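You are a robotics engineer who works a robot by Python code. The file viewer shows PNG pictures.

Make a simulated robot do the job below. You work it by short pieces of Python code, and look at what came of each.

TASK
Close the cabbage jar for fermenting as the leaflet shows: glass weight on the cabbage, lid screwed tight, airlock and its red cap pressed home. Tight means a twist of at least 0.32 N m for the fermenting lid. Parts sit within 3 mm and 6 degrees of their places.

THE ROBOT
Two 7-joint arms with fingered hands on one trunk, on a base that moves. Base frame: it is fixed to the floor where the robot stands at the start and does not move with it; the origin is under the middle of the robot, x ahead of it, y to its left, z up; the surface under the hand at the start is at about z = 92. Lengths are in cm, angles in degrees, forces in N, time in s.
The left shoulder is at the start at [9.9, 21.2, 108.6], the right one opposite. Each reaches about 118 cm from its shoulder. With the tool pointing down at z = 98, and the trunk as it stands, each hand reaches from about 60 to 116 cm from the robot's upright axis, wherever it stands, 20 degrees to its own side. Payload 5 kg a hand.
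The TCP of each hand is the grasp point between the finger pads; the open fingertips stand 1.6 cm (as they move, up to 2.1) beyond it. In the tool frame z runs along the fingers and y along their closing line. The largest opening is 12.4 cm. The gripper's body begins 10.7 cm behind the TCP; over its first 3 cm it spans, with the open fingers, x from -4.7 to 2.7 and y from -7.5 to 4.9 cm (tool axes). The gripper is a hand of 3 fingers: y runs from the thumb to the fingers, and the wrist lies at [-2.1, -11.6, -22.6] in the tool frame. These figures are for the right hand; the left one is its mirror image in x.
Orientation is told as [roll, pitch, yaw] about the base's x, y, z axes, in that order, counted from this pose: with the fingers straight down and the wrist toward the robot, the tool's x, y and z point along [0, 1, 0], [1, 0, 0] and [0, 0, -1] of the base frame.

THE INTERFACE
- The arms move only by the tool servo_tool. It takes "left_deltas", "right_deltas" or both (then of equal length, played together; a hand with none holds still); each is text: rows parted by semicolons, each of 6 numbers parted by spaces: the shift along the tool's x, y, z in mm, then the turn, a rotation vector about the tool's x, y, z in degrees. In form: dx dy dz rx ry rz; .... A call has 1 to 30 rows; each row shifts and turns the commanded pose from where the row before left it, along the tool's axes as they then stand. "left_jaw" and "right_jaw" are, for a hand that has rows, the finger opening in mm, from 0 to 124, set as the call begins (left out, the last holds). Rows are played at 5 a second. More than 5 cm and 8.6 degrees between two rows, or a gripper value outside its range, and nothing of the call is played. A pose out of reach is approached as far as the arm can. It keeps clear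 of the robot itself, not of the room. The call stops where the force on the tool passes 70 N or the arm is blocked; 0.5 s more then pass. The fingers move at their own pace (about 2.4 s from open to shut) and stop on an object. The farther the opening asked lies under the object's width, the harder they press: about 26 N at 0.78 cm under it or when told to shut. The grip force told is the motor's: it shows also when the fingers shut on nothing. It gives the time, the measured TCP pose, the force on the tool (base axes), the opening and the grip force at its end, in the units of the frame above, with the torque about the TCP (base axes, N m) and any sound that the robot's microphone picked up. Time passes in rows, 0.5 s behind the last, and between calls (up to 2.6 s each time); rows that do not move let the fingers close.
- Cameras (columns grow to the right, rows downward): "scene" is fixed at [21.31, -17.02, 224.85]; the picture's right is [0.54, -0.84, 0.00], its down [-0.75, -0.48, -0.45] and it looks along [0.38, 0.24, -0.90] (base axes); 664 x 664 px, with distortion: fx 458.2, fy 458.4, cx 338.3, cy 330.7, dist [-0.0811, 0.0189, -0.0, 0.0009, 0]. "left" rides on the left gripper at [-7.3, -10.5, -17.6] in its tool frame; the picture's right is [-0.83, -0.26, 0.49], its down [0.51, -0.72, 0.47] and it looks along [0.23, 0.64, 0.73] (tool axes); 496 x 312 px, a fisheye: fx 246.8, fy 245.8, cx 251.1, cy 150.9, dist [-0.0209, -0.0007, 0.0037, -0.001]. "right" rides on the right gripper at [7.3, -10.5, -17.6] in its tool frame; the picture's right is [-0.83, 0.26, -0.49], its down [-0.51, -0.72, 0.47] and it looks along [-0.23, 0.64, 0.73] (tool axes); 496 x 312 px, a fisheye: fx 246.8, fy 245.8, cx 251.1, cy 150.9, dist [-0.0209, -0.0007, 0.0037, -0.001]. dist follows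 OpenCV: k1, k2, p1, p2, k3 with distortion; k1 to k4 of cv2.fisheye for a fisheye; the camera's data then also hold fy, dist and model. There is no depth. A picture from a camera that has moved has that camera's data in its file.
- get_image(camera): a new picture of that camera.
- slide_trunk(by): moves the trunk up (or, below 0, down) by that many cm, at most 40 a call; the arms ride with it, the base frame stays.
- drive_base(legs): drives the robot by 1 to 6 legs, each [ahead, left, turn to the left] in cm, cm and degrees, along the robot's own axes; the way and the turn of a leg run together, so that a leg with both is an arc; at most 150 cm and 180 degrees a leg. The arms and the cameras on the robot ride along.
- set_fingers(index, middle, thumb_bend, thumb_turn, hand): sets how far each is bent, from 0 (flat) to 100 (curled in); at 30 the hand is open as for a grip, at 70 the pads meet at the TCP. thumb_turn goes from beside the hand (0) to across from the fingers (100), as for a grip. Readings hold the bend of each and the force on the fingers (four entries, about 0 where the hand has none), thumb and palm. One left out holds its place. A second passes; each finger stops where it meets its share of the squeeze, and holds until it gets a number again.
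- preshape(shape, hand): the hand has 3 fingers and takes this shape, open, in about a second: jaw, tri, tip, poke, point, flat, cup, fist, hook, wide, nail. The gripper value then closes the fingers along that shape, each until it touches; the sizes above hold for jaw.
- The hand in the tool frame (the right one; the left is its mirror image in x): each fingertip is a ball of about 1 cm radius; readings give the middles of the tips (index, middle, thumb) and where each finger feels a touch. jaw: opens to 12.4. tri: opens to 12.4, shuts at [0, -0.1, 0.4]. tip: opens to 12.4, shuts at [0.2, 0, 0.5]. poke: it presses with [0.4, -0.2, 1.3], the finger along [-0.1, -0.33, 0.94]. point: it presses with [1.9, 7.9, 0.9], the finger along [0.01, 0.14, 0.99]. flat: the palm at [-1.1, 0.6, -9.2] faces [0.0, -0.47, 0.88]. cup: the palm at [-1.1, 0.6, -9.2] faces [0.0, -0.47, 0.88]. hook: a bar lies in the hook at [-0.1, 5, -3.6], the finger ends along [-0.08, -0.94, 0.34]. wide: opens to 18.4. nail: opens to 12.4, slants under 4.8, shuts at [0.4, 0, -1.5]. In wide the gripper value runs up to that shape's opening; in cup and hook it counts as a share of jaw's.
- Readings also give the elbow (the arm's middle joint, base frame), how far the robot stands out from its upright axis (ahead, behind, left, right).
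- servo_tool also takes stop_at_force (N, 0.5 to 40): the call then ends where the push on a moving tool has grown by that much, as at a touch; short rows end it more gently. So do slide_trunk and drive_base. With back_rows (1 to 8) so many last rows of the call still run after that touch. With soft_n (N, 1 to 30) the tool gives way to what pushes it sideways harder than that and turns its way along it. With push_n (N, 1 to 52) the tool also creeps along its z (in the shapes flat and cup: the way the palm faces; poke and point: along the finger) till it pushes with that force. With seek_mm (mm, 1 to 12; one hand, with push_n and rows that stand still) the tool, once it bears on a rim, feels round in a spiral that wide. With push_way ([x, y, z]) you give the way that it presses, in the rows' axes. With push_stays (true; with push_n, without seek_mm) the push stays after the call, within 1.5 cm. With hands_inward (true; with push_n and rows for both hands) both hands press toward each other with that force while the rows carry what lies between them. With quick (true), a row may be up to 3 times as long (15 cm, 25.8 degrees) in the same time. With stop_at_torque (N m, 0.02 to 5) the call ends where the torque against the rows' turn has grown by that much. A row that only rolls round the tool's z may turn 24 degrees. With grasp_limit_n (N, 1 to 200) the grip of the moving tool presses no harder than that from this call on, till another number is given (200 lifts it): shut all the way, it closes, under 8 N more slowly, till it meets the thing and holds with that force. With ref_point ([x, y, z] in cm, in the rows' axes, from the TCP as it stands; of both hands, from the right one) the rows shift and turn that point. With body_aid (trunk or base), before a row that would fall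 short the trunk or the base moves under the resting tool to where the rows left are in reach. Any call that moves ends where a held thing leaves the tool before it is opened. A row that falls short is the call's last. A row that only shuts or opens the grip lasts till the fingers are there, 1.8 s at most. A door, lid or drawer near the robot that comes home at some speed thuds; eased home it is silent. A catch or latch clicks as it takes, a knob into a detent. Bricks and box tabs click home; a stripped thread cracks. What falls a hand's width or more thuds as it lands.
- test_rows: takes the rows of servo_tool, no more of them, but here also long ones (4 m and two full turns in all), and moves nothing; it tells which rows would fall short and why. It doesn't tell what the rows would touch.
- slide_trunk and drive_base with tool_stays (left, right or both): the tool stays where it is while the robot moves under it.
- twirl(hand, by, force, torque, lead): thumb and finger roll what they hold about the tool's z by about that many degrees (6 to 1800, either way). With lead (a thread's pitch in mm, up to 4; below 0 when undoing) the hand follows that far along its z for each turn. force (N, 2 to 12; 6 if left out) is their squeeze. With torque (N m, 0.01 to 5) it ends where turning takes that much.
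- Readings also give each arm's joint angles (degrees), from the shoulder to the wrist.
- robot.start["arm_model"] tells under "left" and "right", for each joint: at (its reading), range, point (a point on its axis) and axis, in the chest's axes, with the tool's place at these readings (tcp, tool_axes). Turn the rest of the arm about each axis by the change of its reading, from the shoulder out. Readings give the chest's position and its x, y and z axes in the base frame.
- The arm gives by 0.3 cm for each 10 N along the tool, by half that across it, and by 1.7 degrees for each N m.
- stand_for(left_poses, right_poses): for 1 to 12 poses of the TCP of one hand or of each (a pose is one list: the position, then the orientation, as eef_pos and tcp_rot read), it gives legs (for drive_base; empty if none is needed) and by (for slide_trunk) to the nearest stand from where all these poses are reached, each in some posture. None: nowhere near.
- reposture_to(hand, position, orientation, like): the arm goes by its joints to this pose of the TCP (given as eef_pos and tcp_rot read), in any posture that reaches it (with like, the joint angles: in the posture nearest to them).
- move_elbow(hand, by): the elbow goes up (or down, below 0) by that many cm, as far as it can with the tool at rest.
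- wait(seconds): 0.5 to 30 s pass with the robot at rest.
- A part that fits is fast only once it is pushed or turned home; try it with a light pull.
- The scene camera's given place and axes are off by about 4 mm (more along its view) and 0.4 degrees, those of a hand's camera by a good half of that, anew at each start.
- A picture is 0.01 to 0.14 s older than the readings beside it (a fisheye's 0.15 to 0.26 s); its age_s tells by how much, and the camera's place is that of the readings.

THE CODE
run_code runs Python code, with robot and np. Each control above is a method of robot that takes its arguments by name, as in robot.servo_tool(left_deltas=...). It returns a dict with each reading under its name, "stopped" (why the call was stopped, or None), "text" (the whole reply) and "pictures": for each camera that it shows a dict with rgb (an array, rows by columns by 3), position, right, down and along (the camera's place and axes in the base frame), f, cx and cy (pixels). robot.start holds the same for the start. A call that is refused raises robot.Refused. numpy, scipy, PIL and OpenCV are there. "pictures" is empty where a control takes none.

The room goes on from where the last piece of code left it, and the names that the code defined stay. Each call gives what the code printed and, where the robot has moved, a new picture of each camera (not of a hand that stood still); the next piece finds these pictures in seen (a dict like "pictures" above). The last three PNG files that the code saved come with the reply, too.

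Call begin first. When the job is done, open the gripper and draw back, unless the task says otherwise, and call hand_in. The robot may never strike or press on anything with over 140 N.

Request:
begin()

```text
The code runs in /workdir/runs/start0.
time: 0.0
left_eef_pos: [44.45, 52.63, 124.24]
left_tcp_rot: [0.0, 0.0, 0.0]
left_wrist_force: [0.5, -0.3, 0.3]
left_ft_torque: [0.02, -0.02, 0.01]
left_gripper_width: 12.38
left_grip_force: 0.1
left_shape: jaw
left_bend: [30.0, 30.0, 30.0, 97.0]
left_finger forces: [0.1, 0.0, 0.1, 0.0, 0.0, 0.1]
left_fingertips: [[-0.86, 7.06, 0.36], [1.56, 7.14, 0.47], [0.03, -7.23, 0.18]]
left_joint angles: [38.6, 88.5, 57.1, 114.8, 98.7, -110.9, 25.3]
left_elbow: [11.93, 69.21, 110.64]
right_eef_pos: [70.98, 0.13, 121.52]
right_tcp_rot: [0.0, 0.0, -0.1]
right_wrist_force: [-1.2, 0.2, 0.8]
right_ft_torque: [-0.04, 0.03, -0.02]
right_gripper_width: 12.35
right_grip_force: 0.1
right_shape: jaw
right_bend: [30.0, 30.0, 30.0, 97.0]
right_finger forces: [0.1, 0.0, 0.1, 0.1, 0.0, 0.1]
right_fingertips: [[0.93, 7.11, 0.33], [-1.57, 7.17, 0.58], [0.05, -7.16, 0.18]]
right_joint angles: [135.7, 23.5, -55.7, 101.5, 67.6, -115.2, 65.3]
right_elbow: [54.0, -37.34, 118.21]
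trunk travel left (down, up): [-27.5, 28.8]
robot x, y, heading: [-0.22, 0.26, 0.2]
stands out: [80.6, 29.7, 76.7, 46.4]
chest position: [8.34, 0.06, 109.82]
chest axes: [[0.8074, 0.0, -0.59], [0.0, 1.0, 0.0], [0.59, 0.0, 0.8074]]
at 0 s; pictures: scene, right, left
```

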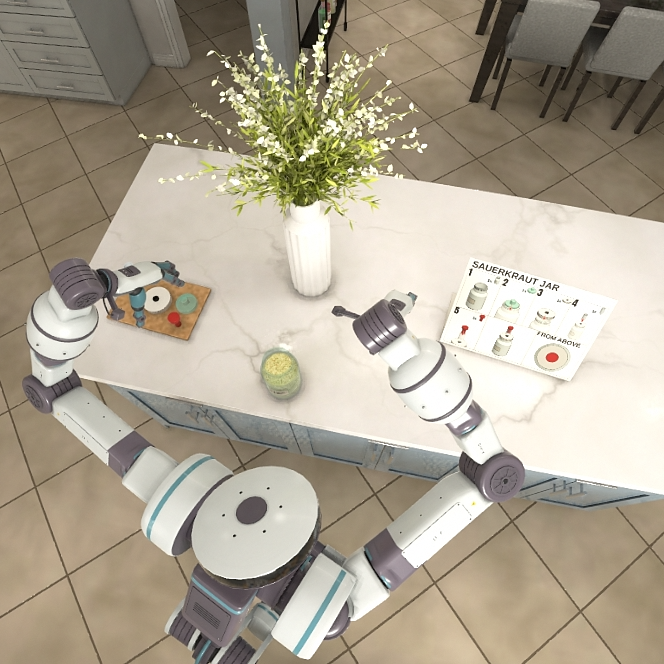

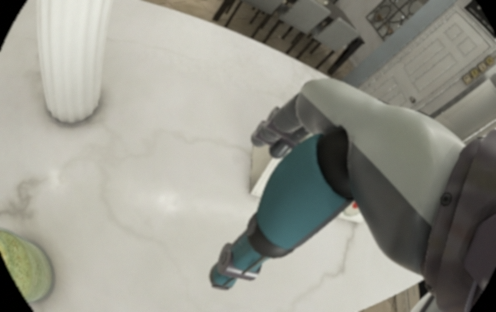

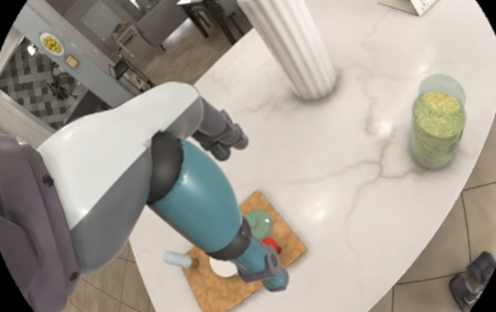

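```python
from PIL import Image
import cv2, json
print(robot.start.keys())
P=robot.start['pictures']
for k,v in P.items():
    print(k,{a:(b if a!='rgb' else b.shape) for a,b in v.items()})
im=Image.fromarray(P['scene']['rgb'])
im.crop((430,245,630,395)).resize((1200,900),Image.LANCZOS).save('leaf.png')
im.crop((90,250,330,420)).resize((1200,850),Image.LANCZOS).save('board.png')
print(robot.start['arm_model'])
```

```text
dict_keys(['stopped', 'text', 'time', 'left_eef_pos', 'left_tcp_rot', 'left_wrist_force', 'left_ft_torque', 'left_gripper_width', 'left_grip_force', 'left_shape', 'left_bend', 'left_finger forces', 'left_fingertips', 'left_joint angles', 'left_elbow', 'right_eef_pos', 'right_tcp_rot', 'right_wrist_force', 'right_ft_torque', 'right_gripper_width', 'right_grip_force', 'right_shape', 'right_bend', 'right_finger forces', 'right_fingertips', 'right_joint angles', 'right_elbow', 'trunk travel left (down, up)', 'robot x, y, heading', 'stands out', 'chest position', 'chest axes', 'pictures', 'arm_model'])
scene {'position': array([ 21.31, -17.02, 224.85]), 'right': array([ 0.5407, -0.8412,  0.    ]), 'down': array([-0.753 , -0.484 , -0.4458]), 'along': array([ 0.375 ,  0.241 , -0.8952]), 'f': 458.2, 'cx': 338.3, 'cy': 330.7, 'fy': 458.4, 'dist': array([-0.0811,  0.0189, -0.    ,  0.0009,  0.    ]), 'model': 'radial', 'age_s': 0.024, 'rgb': (664, 664, 3)}
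right {'position': array([ 60.42,   7.41, 139.2 ]), 'right': array([ 0.2593, -0.8302,  0.4935]), 'down': array([-0.7233, -0.5055, -0.4703]), 'along': array([ 0.64  , -0.2349, -0.7316]), 'f': 246.8, 'cx': 251.1, 'cy': 150.9, 'fy': 245.8, 'dist': array([-0.0209, -0.0007,  0.0037, -0.001 ]), 'model': 'fisheye', 'age_s': 0.197, 'rgb': (312, 496, 3)}
left {'position': array([ 33.97,  45.3 , 141.75]), 'right': array([-0.2611, -0.8308, -0.4917]), 'down': array([-0.7219,  0.5062, -0.4719]), 'along': array([ 0.6409,  0.2318, -0.7318]), 'f': 246.8, 'cx': 251.1, 'cy': 150.9, 'fy': 245.8, 'dist': array([-0.0209, -0.0007,  0.0037, -0.001 ]), 'model': 'fisheye', 'age_s': 0.194, 'rgb': (312, 496, 3)}
{'left': {'at': [38.56, 88.55, 57.11, 114.78, 98.7, -110.86, 25.31], 'range': [[-66.0, 170.0], [-23.0, 147.0], [-147.0, 147.0], [2.0, 144.0], [-164.0, 164.0], [-115.0, 115.0], [-172.0, 172.0]], 'point': [[2.0, 12.79, 0.0], [2.0, 21.17, 0.0], [2.23, 35.52, -0.28], [2.4, 69.07, 2.62], [0.94, 66.72, 16.94], [-1.94, 54.72, 44.31], [3.32, 54.72, 42.72]], 'axis': [[0.0, -1.0, 0.0], [0.7819, 0.0, 0.6234], [-0.0158, -0.9997, 0.0198], [0.995, -0.0138, 0.0989], [0.0962, 0.3997, -0.9116], [-0.1238, -0.9039, -0.4094], [-0.9571, -0.0001, 0.2896]], 'slides': [False, False, False, False, False, False, False], 'tcp': [20.71, 52.58, 32.94], 'tool_axes': [[0.0, 1.0, 0.0001], [0.8073, -0.0001, 0.5901], [0.5901, 0.0001, -0.8073]]}, 'right': {'at': [135.67, 23.46, -55.74, 101.48, 67.55, -115.17, 65.31], 'range': [[-66.0, 170.0], [-23.0, 147.0], [-147.0, 147.0], [2.0, 144.0], [-164.0, 164.0], [-115.0, 115.0], [-172.0, 172.0]], 'point': [[2.0, -12.8, 0.0], [2.0, -21.17, 0.0], [11.2, -26.89, 9.42], [32.05, -37.5, 33.65], [29.98, -26.74, 43.27], [21.07, -2.05, 57.85], [26.33, -2.05, 56.26]], 'axis': [[0.0, -1.0, 0.0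], [0.7153, 0.0, -0.6988], [0.641, -0.3982, 0.6562], [-0.7478, -0.5164, 0.4172], [-0.2968, 0.8222, 0.4857], [0.2633, -0.4184, 0.8692], [0.957, -0.0003, -0.2901]], 'slides': [False, False, False, False, False, False, False], 'tcp': [43.72, 0.08, 46.47], 'tool_axes': [[0.0006, 1.0, 0.0007], [0.8076, -0.0009, 0.5897], [0.5897, 0.0003, -0.8076]]}}
at 0 s; pictures: leaf.png, board.png
```

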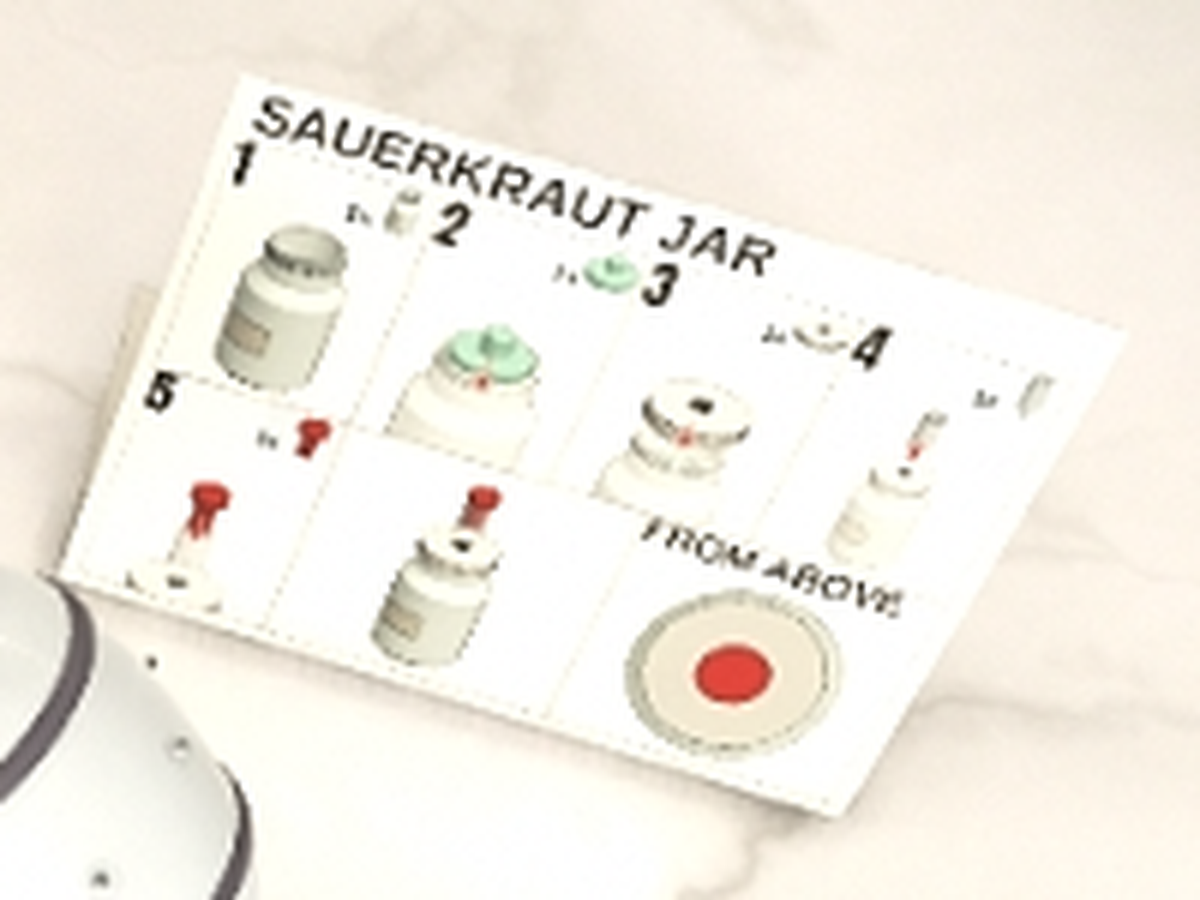

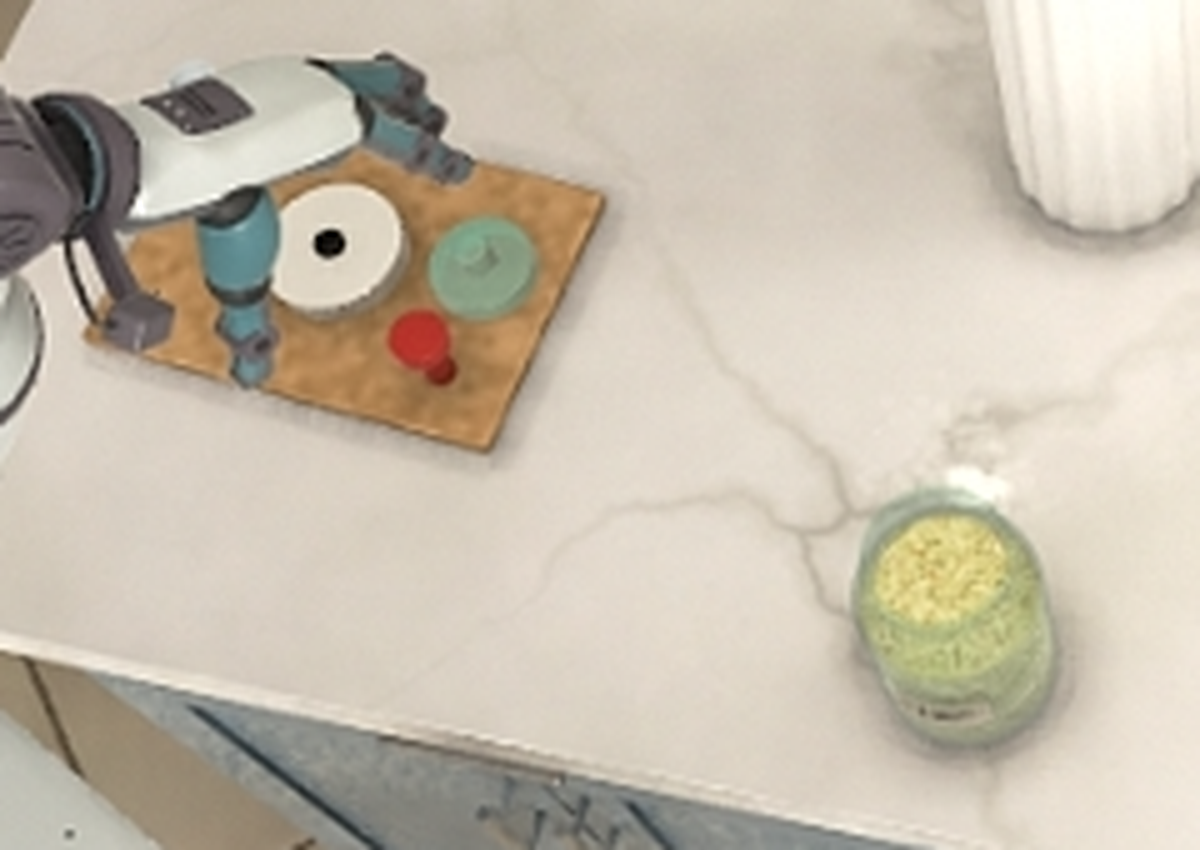

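```python
from scipy.spatial.transform import Rotation as Rot
np.set_printoptions(precision=2,suppress=True,linewidth=160)
R0=np.array([[0,1,0],[1,0,0],[0,0,-1.]]).T
def RM(rpy): return Rot.from_euler('xyz',rpy,degrees=True).as_matrix()@R0
def RPY(R): return Rot.from_matrix(R@R0.T).as_euler('xyz',degrees=True)
def Kof(c): return np.array([[c['f'],0,c['cx']],[0,c['fy'],c['cy']],[0,0,1.]])
def CR(c): return np.array([c['right'],c['down'],c['along']],float).T
def ray(c,uv):
    p=np.array(uv,float).reshape(1,1,2)
    if c['model']=='fisheye': n=cv2.fisheye.undistortPoints(p,Kof(c),np.array(c['dist'],float))[0,0]
    else: n=cv2.undistortPoints(p,Kof(c),np.array(c['dist'],float))[0,0]
    d=CR(c)@np.array([n[0],n[1],1.]); return d/np.linalg.norm(d)
def onz(c,uv,z):
    d=ray(c,uv); o=np.array(c['position']); return o+d*(z-o[2])/d[2]
def proj(c,X):
    X=np.array(X,float).reshape(-1,3); Y=(X-np.array(c['position']))@CR(c)
    if c['model']=='fisheye':
        r=np.hypot(Y[:,0],Y[:,1]); th=np.arctan2(r,Y[:,2]); k=c['dist']
        td=th*(1+k[0]*th**2+k[1]*th**4+k[2]*th**6+k[3]*th**8); s=td/np.maximum(r,1e-9)
        return np.stack([c['f']*Y[:,0]*s+c['cx'],c['fy']*Y[:,1]*s+c['cy']],1)
    return cv2.projectPoints(Y.reshape(-1,1,3),np.zeros(3),np.zeros(3),Kof(c),np.array(c['dist'],float))[0][:,0]
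def tri(obs):
    A=np.zeros((3,3));b=np.zeros(3)
    for c,uv in obs:
        d=ray(c,uv);M=np.eye(3)-np.outer(d,d);A+=M;b+=M@np.array(c['position'])
    X=np.linalg.solve(A,b)
    return X,[proj(c,X)[0]-np.array(uv) for c,uv in obs]
def zoom(c,box,s=6,name='z.png',pts=None,grid=10):
    x0,y0,x1,y1=[int(round(b)) for b in box]
    im=Image.fromarray(c['rgb']).crop((x0,y0,x1,y1)).resize(((x1-x0)*s,(y1-y0)*s),Image.BICUBIC)
    a=np.array(im).copy()
    if grid:
        for x in range((x0//grid+1)*grid,x1,grid):
            X=int((x-x0+.5)*s); cv2.line(a,(X,0),(X,8),(255,0,0),1); cv2.putText(a,str(x),(X-12,20),0,.35,(255,0,0),1)
        for y in range((y0//grid+1)*grid,y1,grid):
            Y=int((y-y0+.5)*s); cv2.line(a,(0,Y),(8,Y),(255,0,0),1); cv2.putText(a,str(y),(10,Y+4),0,.35,(255,0,0),1)
    if pts is not None:
        for p in proj(c,pts):
            if np.all(np.abs(p)<5000): cv2.circle(a,(int((p[0]-x0+.5)*s),int((p[1]-y0+.5)*s)),1,(0,0,255),-1)
    if name: Image.fromarray(a).save(name)
    return a
def circ(c,r,n=48): 
    t=np.linspace(0,2*np.pi,n,endpoint=False); return np.array(c,float)+np.stack([r*np.cos(t),r*np.sin(t),0*t],1)
S0=P['scene']
for n,uv,z in [('jar base',(284,385),92),('jar top',(278,362),108),('vase',(311,283),92),('lid',(157,298),95),('weight',(186,303),94),('cap',(174,318),98),('capb',(178,324),93),('b1',(211,288),93),('b2',(188,340),93),('b3',(107,317),93),('edge1',(90,376),92),('edge2',(290,419),92),('edge3',(640,484),92),('leaf1',(441,341),92),('leaf2',(570,381),92),('corner',(154,143),92)]:
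    print(n,onz(S0,uv,z))
zoom(P['left'],(140,170,330,312),6,'l.png')
zoom(P['left'],(380,50,496,190),6,'l2.png')
```

```text
jar base [52.32 22.7  92.  ]
jar top [ 53.14  23.23 108.  ]
vase [87.24 36.45 92.  ]
lid [53.28 75.31 95.  ]
weight [57.4  66.34 94.  ]
cap [50.05 63.41 98.  ]
capb [50.23 63.94 93.  ]
b1 [66.78 63.62 93.  ]
b2 [47.63 57.29 93.  ]
b3 [39.11 86.15 93.  ]
edge1 [21.03 76.18 92.  ]
edge2 [44.61 14.99 92.  ]
edge3 [ 82.42 -80.78  92.  ]
leaf1 [ 91.7  -11.02  92.  ]
leaf2 [101.37 -51.76  92.  ]
corner [109.2  131.76  92.  ]
at 0 s; pictures: l.png, l2.png
```

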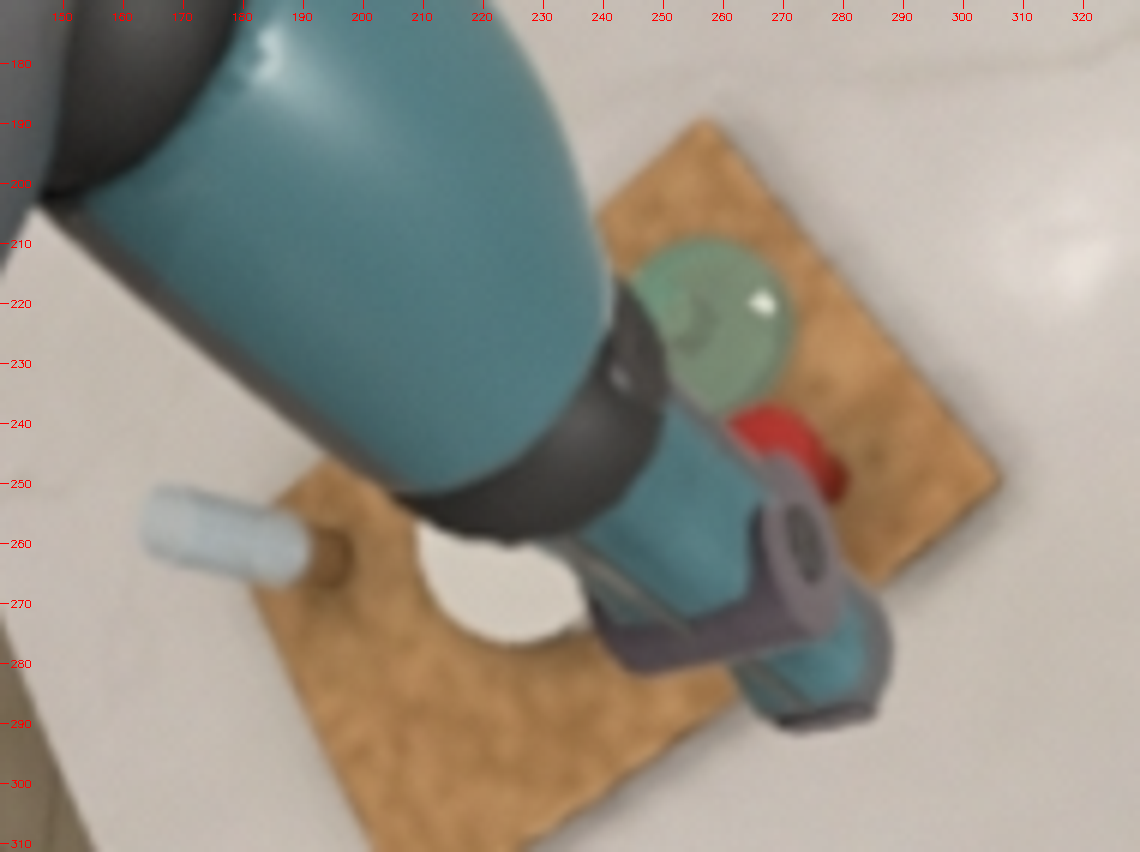

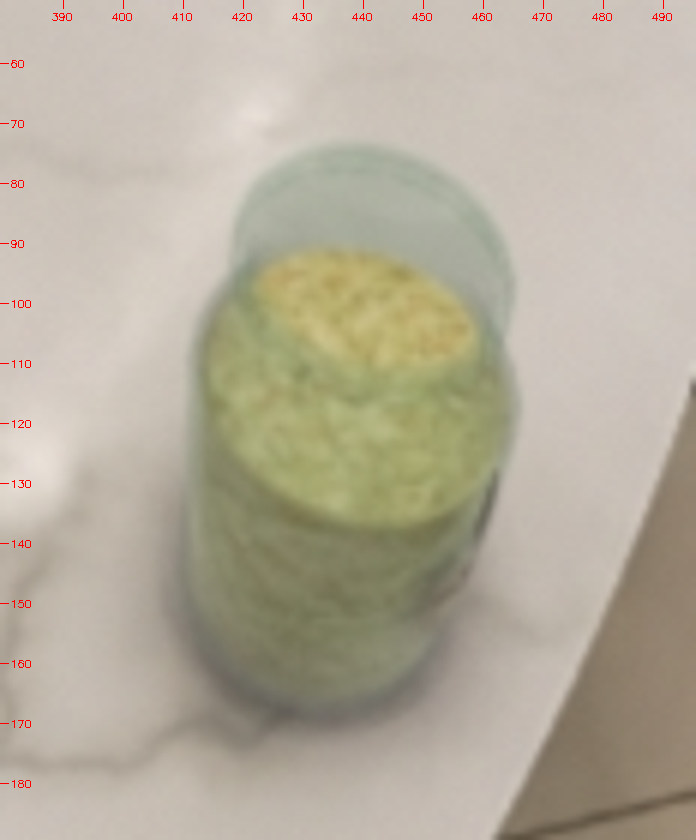

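```python
ST=dict(robot.start)
def upd(r):
    global ST
    ST.update({k:v for k,v in r.items() if k!='pictures'}); return r
def pose(h): return np.array(ST[h+'_eef_pos'],float),RM(ST[h+'_tcp_rot'])
def show(r=None,hs=('left','right')):
    if r is not None and r.get('stopped'): print('STOPPED:',r['stopped'])
    for h in hs:
        print(h,'t',ST['time'],'pos',ST[h+'_eef_pos'],'rot',ST[h+'_tcp_rot'],'F',ST[h+'_wrist_force'],'T',ST[h+'_ft_torque'],'w',ST[h+'_gripper_width'],'gf',ST[h+'_grip_force'],'\n    q',ST[h+'_joint angles'],'elb',ST[h+'_elbow'],'ff',ST[h+'_finger forces'])
def rows_between(p0,Ra,p1,Rb,step=3.0,astep=6.0,n=None):
    rv=Rot.from_matrix(Ra.T@Rb).as_rotvec()
    if n is None: n=max(1,int(np.ceil(max(np.linalg.norm(p1-p0)/step,np.degrees(np.linalg.norm(rv))/astep))))
    rows=[];R=Ra.copy();dR=Rot.from_rotvec(rv/n).as_matrix()
    for i in range(n):
        rows.append(np.r_[R.T@(p1-p0)/n*10,np.degrees(rv/n)]);R=R@dR
    return rows
def txt(rows): return '; '.join(' '.join('%.3f'%x for x in r) for r in rows)
def plan(h,wps,step=3.0,astep=6.0):
    p,R=pose(h);rows=[]
    for (p1,R1) in wps:
        p1=p if p1 is None else np.array(p1,float)
        R1=R if R1 is None else (np.array(R1) if np.ndim(R1)==2 else RM(R1))
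        rows+=rows_between(p,R,p1,R1,step,astep);p,R=p1,R1
    return rows
def play(h,rows,jaw=None,**kw):
    r=None
    for i in range(0,len(rows),30):
        a={h+'_deltas':txt(rows[i:i+30])}
        if jaw is not None: a[h+'_jaw']=jaw
        r=upd(robot.servo_tool(**a,**kw))
        if r['stopped']: print('STOPPED:',r['stopped']); break
    return r
def go(h,p=None,R=None,step=3.0,astep=6.0,jaw=None,**kw):
    return play(h,plan(h,[(p,R)],step,astep),jaw,**kw)
def test(h,wps):
    rows=plan(h,wps,10,20); r=robot.test_rows(**{h+'_deltas':txt(rows)}); print(len(rows),'rows:',r['text']); return r
Z6=[np.zeros(6)]
AM=robot.start['arm_model']
def fk(h,q,chest=None):
    m=AM[h]; R=np.eye(3); t=np.zeros(3); pts=[]
    for i in range(7):
        a=np.array(m['axis'][i]);a/=np.linalg.norm(a);p=np.array(m['point'][i])
        pts.append(R@p+t)
        Ri=Rot.from_rotvec(a*np.radians(q[i]-m['at'][i])).as_matrix()
        t=R@(p-Ri@p)+t; R=R@Ri
    cp,cR=chest if chest is not None else (np.array(ST['chest position']),np.array(ST['chest axes']).T)
    return cp+cR@(R@np.array(m['tcp'])+t), cR@R@np.array(m['tool_axes']).T, np.array([cp+cR@x for x in pts])
for h in ('left','right'):
    a=fk(h,ST[h+'_joint angles']);print(a[0],RPY(a[1]));print(a[2])
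print(robot.stand_for(left_poses=[[52.5,23,112,0,0,0],[52.5,23,112,0,0,-45],[52.5,23,112,0,0,-90],[53,75,96,0,0,0],[52.5,23,125,0,0,0]])['text'])
for z in (125,130,135): print(onz(S0,(308,212),z))
```

```text
[ 44.47  52.65 124.17] [-0.01 -0.   -0.01]
[[  9.95  12.85 108.64]
 [  9.95  21.23 108.64]
 [  9.98  35.58 108.27]
 [ 11.82  69.13 110.48]
 [ 19.09  66.79 122.91]
 [ 32.9   54.8  146.72]
 [ 36.2   54.8  142.33]]
[ 71.03   0.09 121.6 ] [ 0.02  0.02 -0.05]
[[  9.95 -12.74 108.64]
 [  9.95 -21.11 108.64]
 [ 22.94 -26.84 110.82]
 [ 54.05 -37.47 118.1 ]
 [ 58.05 -26.72 127.1 ]
 [ 59.45  -2.04 144.15]
 [ 62.76  -2.04 139.76]]
legs: []
by: 0.0
[ 89.9  37.2 125. ]
[ 86.46  34.49 130.  ]
[ 83.03  31.77 135.  ]
at 0 s; pictures: scene
```

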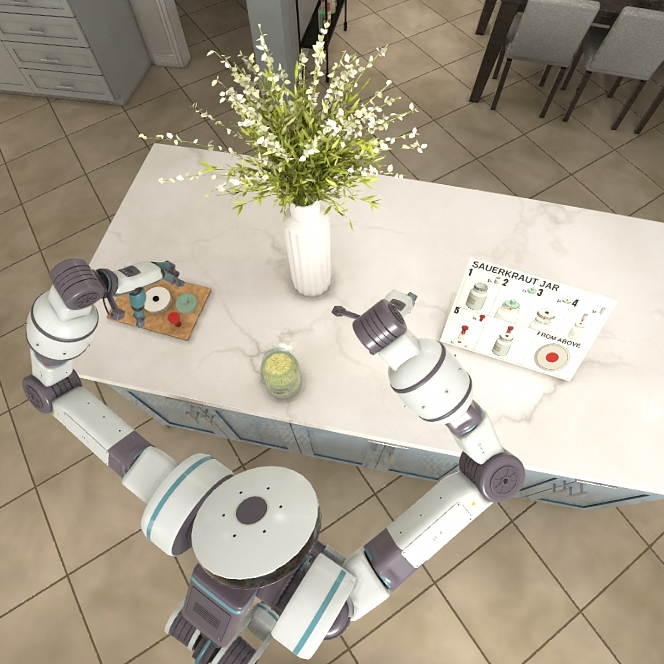

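```python
r=upd(robot.slide_trunk(by=15,tool_stays='both')); print(r['text'])
```

```text
time: 2.8
left_eef_pos: [44.47, 52.66, 124.21]
left_tcp_rot: [0.0, 0.0, 0.0]
left_wrist_force: [-0.2, 0.2, 0.5]
left_ft_torque: [0.02, 0.03, -0.03]
left_gripper_width: 12.38
left_grip_force: 0.0
left_shape: jaw
left_bend: [30.0, 30.0, 30.0, 97.0]
left_finger forces: [0.0, 0.1, 0.0, 0.1, 0.1, 0.0]
left_fingertips: [[-0.86, 7.06, 0.36], [1.56, 7.14, 0.47], [0.03, -7.23, 0.18]]
left_joint angles: [30.0, 72.3, 50.8, 125.7, 86.3, -110.0, 22.9]
left_elbow: [9.99, 68.01, 110.92]
right_eef_pos: [71.01, 0.15, 121.47]
right_tcp_rot: [0.0, 0.1, -0.1]
right_wrist_force: [-0.4, 1.3, 0.5]
right_ft_torque: [0.02, -0.02, -0.01]
right_gripper_width: 12.36
right_grip_force: 0.0
right_shape: jaw
right_bend: [30.0, 30.0, 30.0, 97.0]
right_finger forces: [0.0, 0.0, 0.0, 0.0, 0.0, 0.0]
right_fingertips: [[0.93, 7.11, 0.33], [-1.57, 7.17, 0.58], [0.05, -7.16, 0.18]]
right_joint angles: [118.4, 28.2, -63.1, 108.9, 61.3, -106.1, 69.0]
right_elbow: [51.08, -40.54, 124.5]
trunk travel left (down, up): [-42.5, 13.8]
robot x, y, heading: [-0.22, 0.26, 0.2]
stands out: [80.6, 26.3, 76.0, 49.6]
chest position: [5.76, 0.08, 123.84]
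chest axes: [[0.882, 0.0, -0.4712], [0.0, 1.0, 0.0], [0.4712, 0.0, 0.882]]
at 3 s; pictures: scene
```

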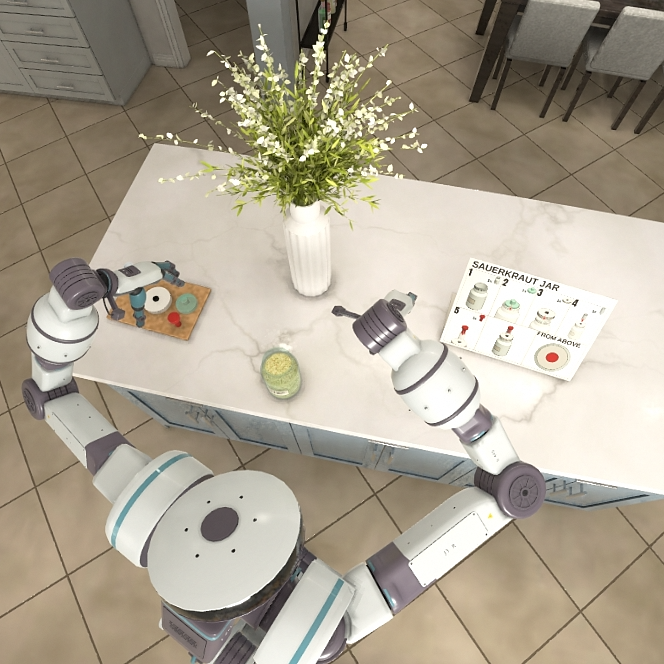

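```python
test('right',[([82,-36,120],[0,-15,0])]); test('left',[([44,84,119],[0,0,0])])
go('right',[82,-36,120],[0,-15,0]); r=go('left',[44,84,119],[0,0,0]); show(r)
L1=robot.get_image('left'); print(L1.keys())
```

```text
4 rows: every row is in reach
right fingertips at the last pose, as now bent (base frame): [[89.0, -35.2, 121.5], [89.1, -37.7, 121.5], [75.1, -36.1, 118.0]]
4 rows: every row is in reach
left fingertips at the last pose, as now bent (base frame): [[51.1, 83.0, 118.6], [51.1, 85.5, 118.5], [36.8, 83.9, 118.8]]
left t 8.7 pos [43.9, 83.96, 119.2] rot [-0.2, 0.0, -0.2] F [-0.3, 0.3, -0.3] T [-0.02, -0.02, -0.02] w 12.38 gf 0.1 
    q [15.5, 71.6, 64.4, 86.4, 77.1, -102.5, -20.6] elb [6.26, 67.35, 110.9] ff [0.1, 0.0, 0.0, 0.0, 0.1, 0.0]
right t 8.7 pos [82.03, -36.03, 120.19] rot [-0.1, -15.0, 0.3] F [-0.1, 0.5, -0.8] T [-0.01, 0.02, 0.02] w 12.36 gf 0.0 
    q [109.5, 62.6, -59.6, 104.4, 59.2, -72.3, 39.2] elb [32.09, -62.04, 121.67] ff [0.1, 0.1, 0.0, 0.0, 0.1, 0.0]
Traceback (most recent call last):
  File "code5", line 4, in <module>
    L1=robot.get_image('left'); print(L1.keys())
TypeError: Robot.__getattr__.<locals>.call() takes 0 positional arguments but 1 was given
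at 9 s; pictures: scene, right, left
```

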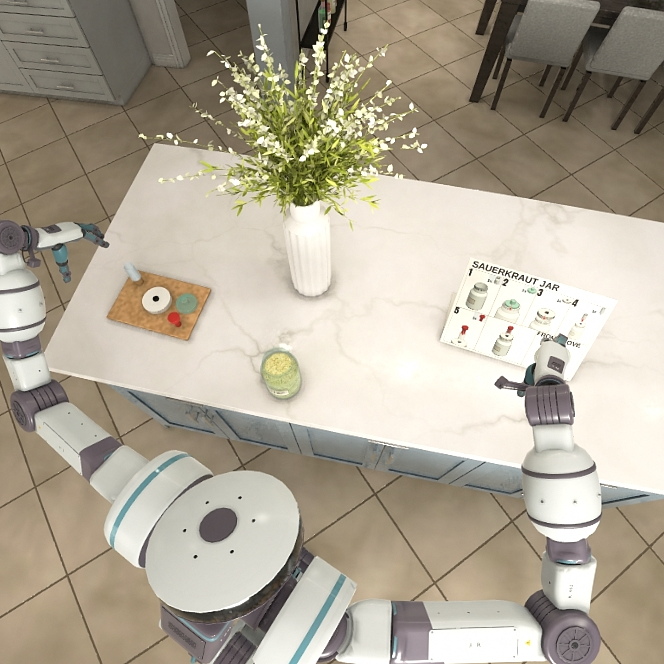

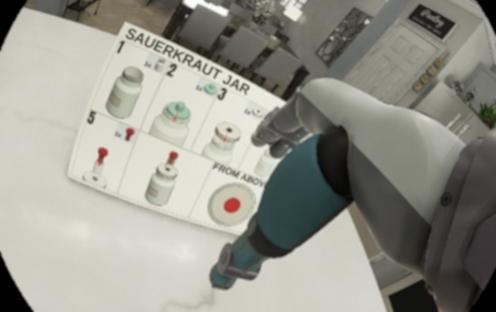

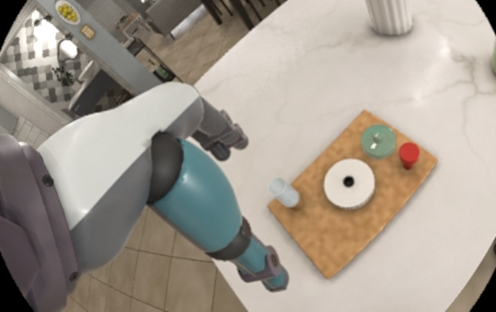

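```python
L1=seen['left'];S1=seen['scene'];Rr1=seen['right']
zoom(Rr1,(60,15,290,240),5,'a.png',grid=0)
zoom(L1,(255,105,445,230),7,'b.png')
zoom(S1,(100,255,220,345),10,'c.png')
def img(cam):
    r=robot.get_image(camera=cam); return r['pictures'][cam]
```

```text
at 9 s; pictures: a.png, b.png, c.png
```

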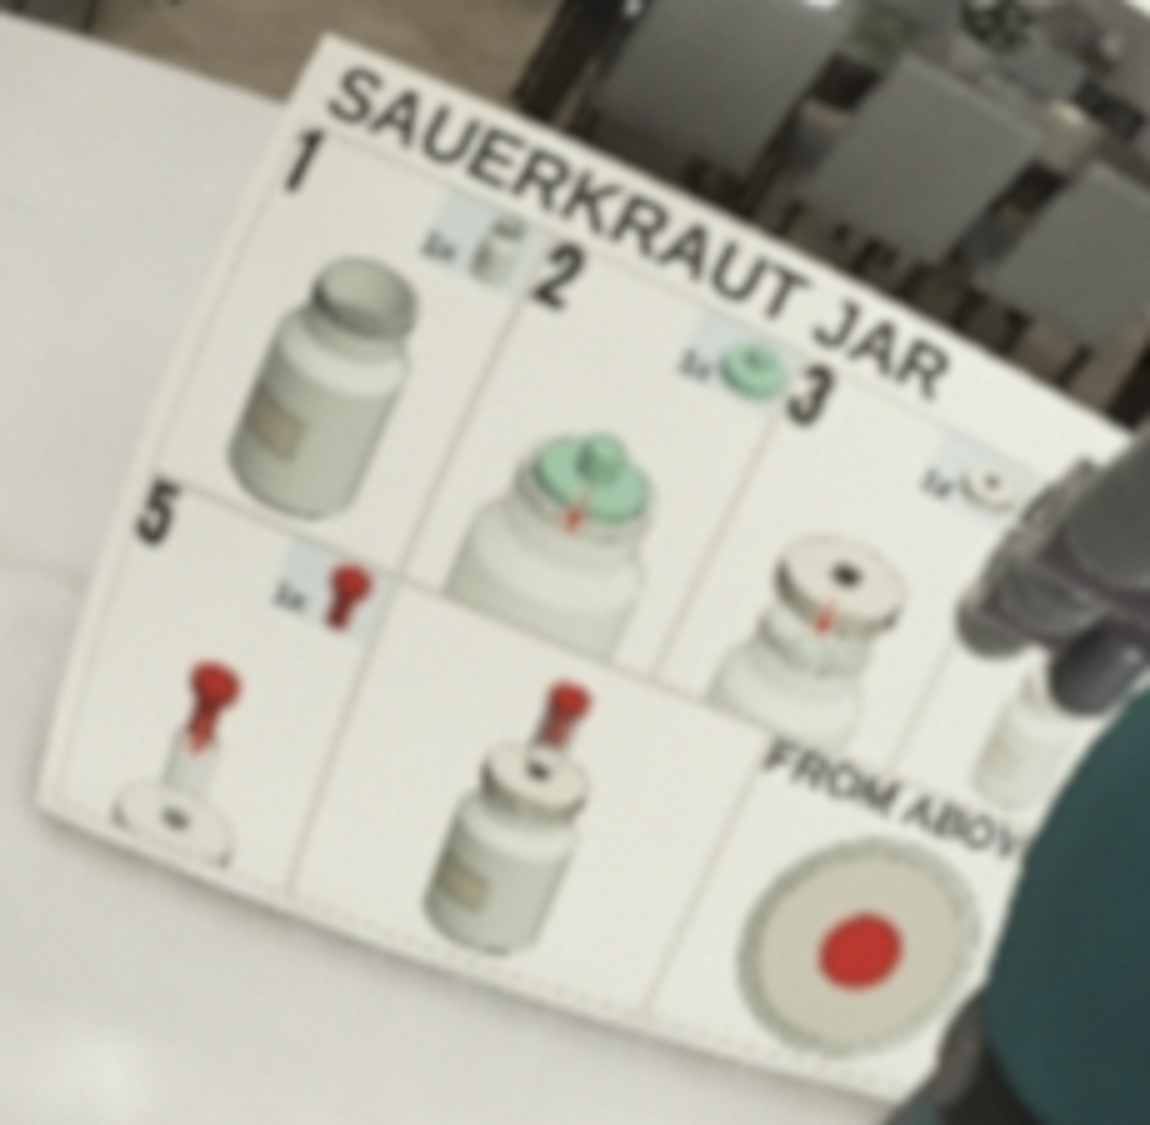

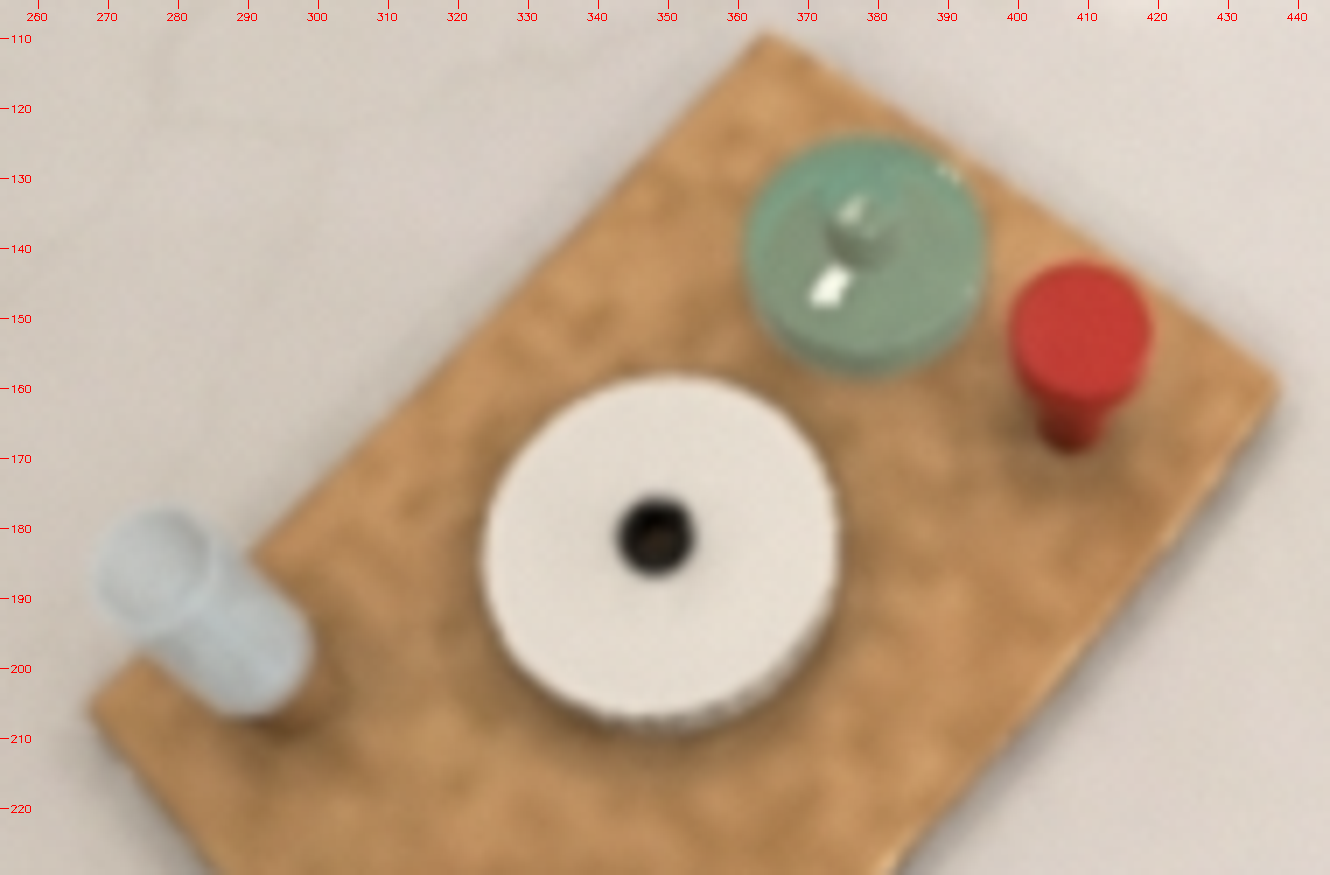

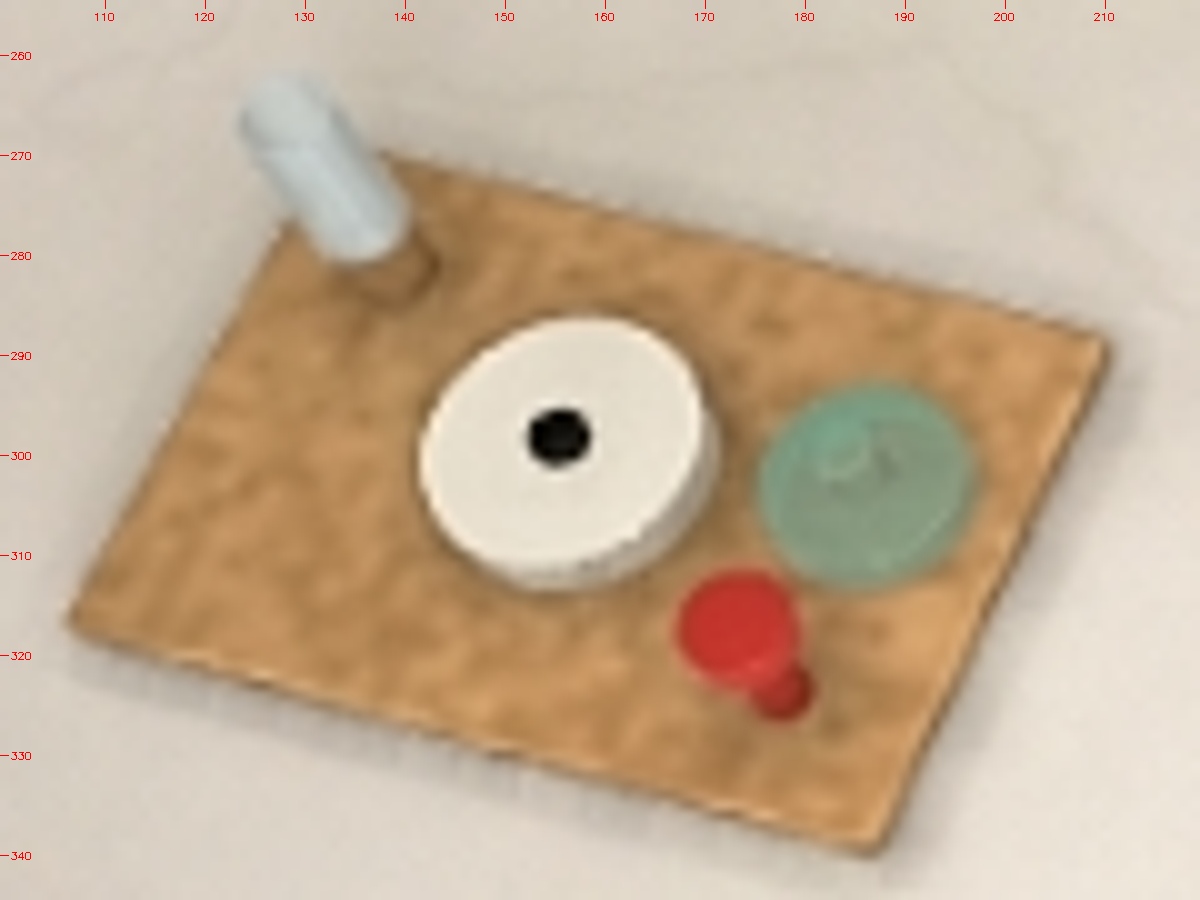

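```python
L0=P['left']
for n,a,b in [('grommet',(348.3,181),(155.4,298.1)),('captop',(408.8,151.5),(173.2,316.8)),('airtop',(276.5,186.3),(127.8,265.5)),('c1',(364,109),(210.5,288.3)),('c2',(437.3,159),(187.3,339.7)),('knob',(377.5,133),(183.5,299.5))]:
    print(n,*tri([(L1,a),(S1,b)]))
print(tri([(L1,(364,109)),(L0,(257,189))]),tri([(L1,(437.3,159)),(L0,(306.3,249.3))]))
zoom(S1,(250,335,315,410),12,'c.png')
```

```text
grommet [52.04 74.75 95.9 ] [array([-2.57, -2.89]), array([-0.64,  2.07])]
captop [49.4  63.23 98.7 ] [array([-2.46, -3.  ]), array([-0.82,  1.98])]
airtop [ 54.45  85.8  102.98] [array([-3.94, -2.97]), array([-0.03,  2.55])]
c1 [65.83 63.14 93.16] [array([-2.49, -2.1 ]), array([-0.29,  2.15])]
c2 [46.92 57.32 93.17] [array([-1.86, -2.61]), array([-0.92,  1.74])]
knob [56.4  65.43 97.39] [array([-2.36, -2.33]), array([-0.46,  1.88])]
(array([65.4 , 62.82, 92.55]), [array([0.1 , 0.08]), array([-0.09, -0.08])]) (array([46.42, 56.99, 92.42]), [array([0.22, 0.26]), array([-0.16, -0.26])])
at 9 s; pictures: c.png
```

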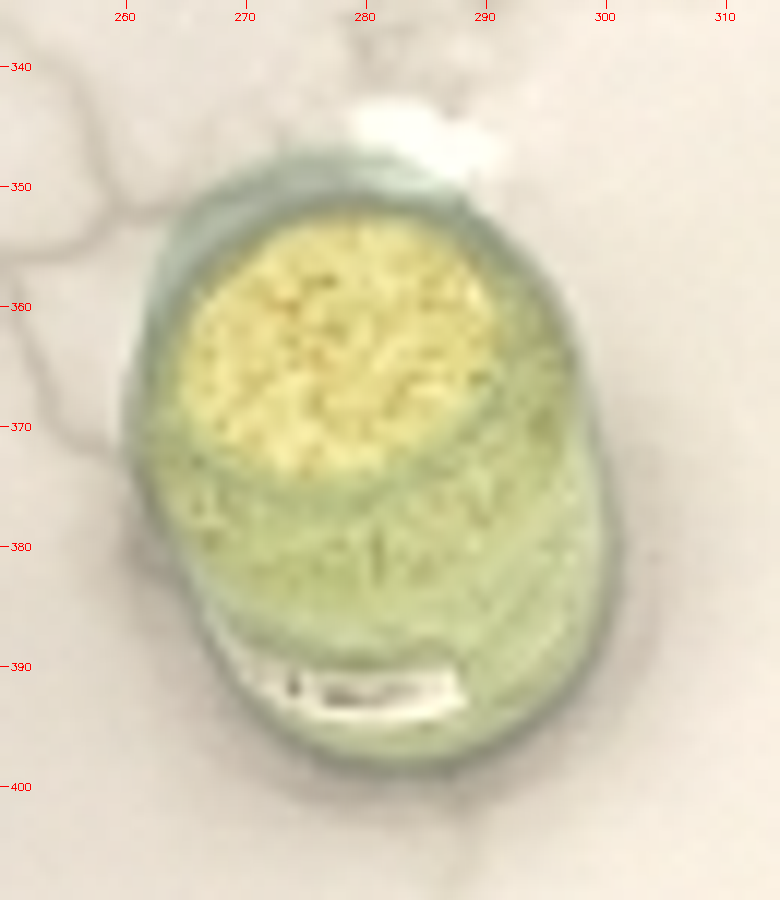

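```python
CAM={'left':dict(p=np.array([-7.3,-10.5,-17.6])),'right':dict(p=np.array([7.3,-10.5,-17.6]))}
for h,c in (('left',L1),('right',Rr1)):
    p,R=pose(h); CAM[h]['p']=R.T@(c['position']-p); CAM[h]['R']=R.T@CR(c); print(CAM[h])
def look(h,target,rpy,dist,uv=None):
    if uv is None: uv=(345,150) if h=='left' else (155,150)
    c=dict(L1 if h=='left' else Rr1); R=RM(rpy); Rc=R@CAM[h]['R']; c['right'],c['down'],c['along']=Rc.T
    d=ray(c,uv); return np.array(target)-d*dist-R@CAM[h]['p']
V={'L0':L0,'L1':L1}
B=[53,73,96]
cands=[(B,[0,0,-50],36),(B,[0,0,50],36),(B,[0,-40,0],36),(B,[0,-30,60],36),(B,[0,0,90],36),(B,[0,0,-90],36)]
for t,rpy,d in cands:
    p=look('left',t,rpy,d);print(rpy,p); test('left',[(p,rpy)])
```

```text
{'p': array([ -7.22, -10.41, -17.48]), 'R': array([[-0.83,  0.51,  0.23],
       [-0.26, -0.72,  0.64],
       [ 0.49,  0.47,  0.73]])}
{'p': array([  7.4 , -10.57, -17.49]), 'R': array([[-0.83, -0.51, -0.23],
       [ 0.26, -0.72,  0.64],
       [-0.49,  0.47,  0.73]])}
[0, 0, -50] [ 56.27  85.65 109.51]
3 rows: every row is in reach
left fingertips at the last pose, as now bent (base frame): [[60.3, 79.7, 108.9], [62.2, 81.3, 108.8], [51.7, 91.2, 109.1]]
[0, 0, 50] [ 39.97  74.03 109.51]
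3 rows: every row is in reach
left fingertips at the last pose, as now bent (base frame): [[45.3, 78.9, 108.9], [43.4, 80.5, 108.8], [35.5, 68.5, 109.1]]
[0, -40, 0] [ 38.51  83.64 101.47]
3 rows: every row is in reach
left fingertips at the last pose, as now bent (base frame): [[44.3, 82.8, 105.5], [44.4, 85.3, 105.5], [33.2, 83.7, 96.5]]
[0, -30, 60] [ 37.12  66.78 103.91]
4 rows: left hand would fall short: row 4 (row 4: joint 4 at its end (1 is at the shoulder); short by 2.0 cm and 5.0 degrees; the last pose is in reach with the trunk moved by 5.0 cm; with body_aid the robot looks for a place from which the rows are in reach)
left fingertips at the last pose, as now bent (base frame): [[41.2, 71.8, 106.9], [39.1, 73.1, 106.8], [34.2, 61.5, 99.9]]
[0, 0, 90] [ 42.36  65.41 109.51]
5 rows: every row is in reach
left fingertips at the last pose, as now bent (base frame): [[43.4, 72.5, 108.9], [40.9, 72.5, 108.8], [42.6, 58.2, 109.0]]
[0, 0, -90] [ 63.64  80.59 109.51]
5 rows: every row is in reach
left fingertips at the last pose, as now bent (base frame): [[62.9, 73.6, 108.9], [65.4, 73.6, 108.8], [63.7, 87.9, 109.1]]
at 9 s; pictures: scene
```

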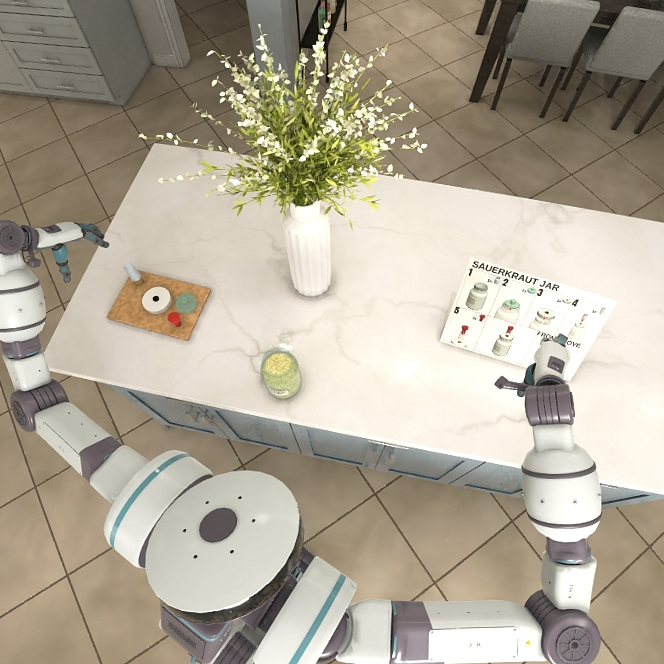

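```python
CAM['left']['p']=np.array([-7.3,-10.5,-17.6]);CAM['right']['p']=np.array([7.3,-10.5,-17.6])
def settle(t=0.5): return upd(robot.wait(seconds=t))
def snap(name,cam='left'):
    settle(); c=img(cam); 
    if cam!='scene': c['tcp']=pose(cam)
    V[name]=c; return c
def sheet(names,name='s.png',s=1,cols=2):
    ims=[cv2.resize(V[n]['rgb'],None,fx=s,fy=s,interpolation=cv2.INTER_CUBIC) for n in names]
    while len(ims)%cols: ims.append(ims[0]*0)
    Image.fromarray(np.vstack([np.hstack(ims[i:i+cols]) for i in range(0,len(ims),cols)])).save(name)
for n,rpy,d in [('L2',[0,0,-70],37),('L3',[0,0,0],36),('L4',[0,0,80],36)]:
    r=go('left',look('left',B,rpy,d),rpy); snap(n); show(r,['left'])
sheet(['L2','L3','L4'],s=1.5)
```

```text
left t 12.2 pos [60.39, 84.25, 110.16] rot [0.0, 0.1, -70.0] F [-0.3, -0.5, 0.5] T [0.0, 0.0, -0.03] w 12.38 gf 0.0 
    q [-31.0, 115.3, 34.8, 28.6, 154.0, -102.5, -109.0] elb [28.18, 63.39, 131.68] ff [0.0, 0.0, 0.0, 0.0, 0.0, 0.0]
left t 15.7 pos [45.48, 83.72, 109.57] rot [0.1, -0.2, 0.3] F [0.7, -0.4, 0.4] T [-0.02, 0.0, 0.02] w 12.38 gf 0.1 
    q [4.9, 66.7, 64.4, 89.5, 78.5, -91.7, -21.3] elb [2.53, 66.41, 107.05] ff [0.0, 0.0, 0.0, 0.0, 0.1, 0.0]
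left t 19.5 pos [41.19, 67.55, 109.4] rot [0.2, 0.2, 79.6] F [0.4, -0.5, 0.7] T [0.01, -0.01, -0.03] w 12.38 gf 0.0 
    q [-22.3, 70.4, 73.2, 127.6, 52.3, -115.2, 82.6] elb [-1.98, 67.26, 113.46] ff [0.0, 0.0, 0.1, 0.0, 0.0, 0.0]
at 19 s; pictures: scene, left, s.png
```

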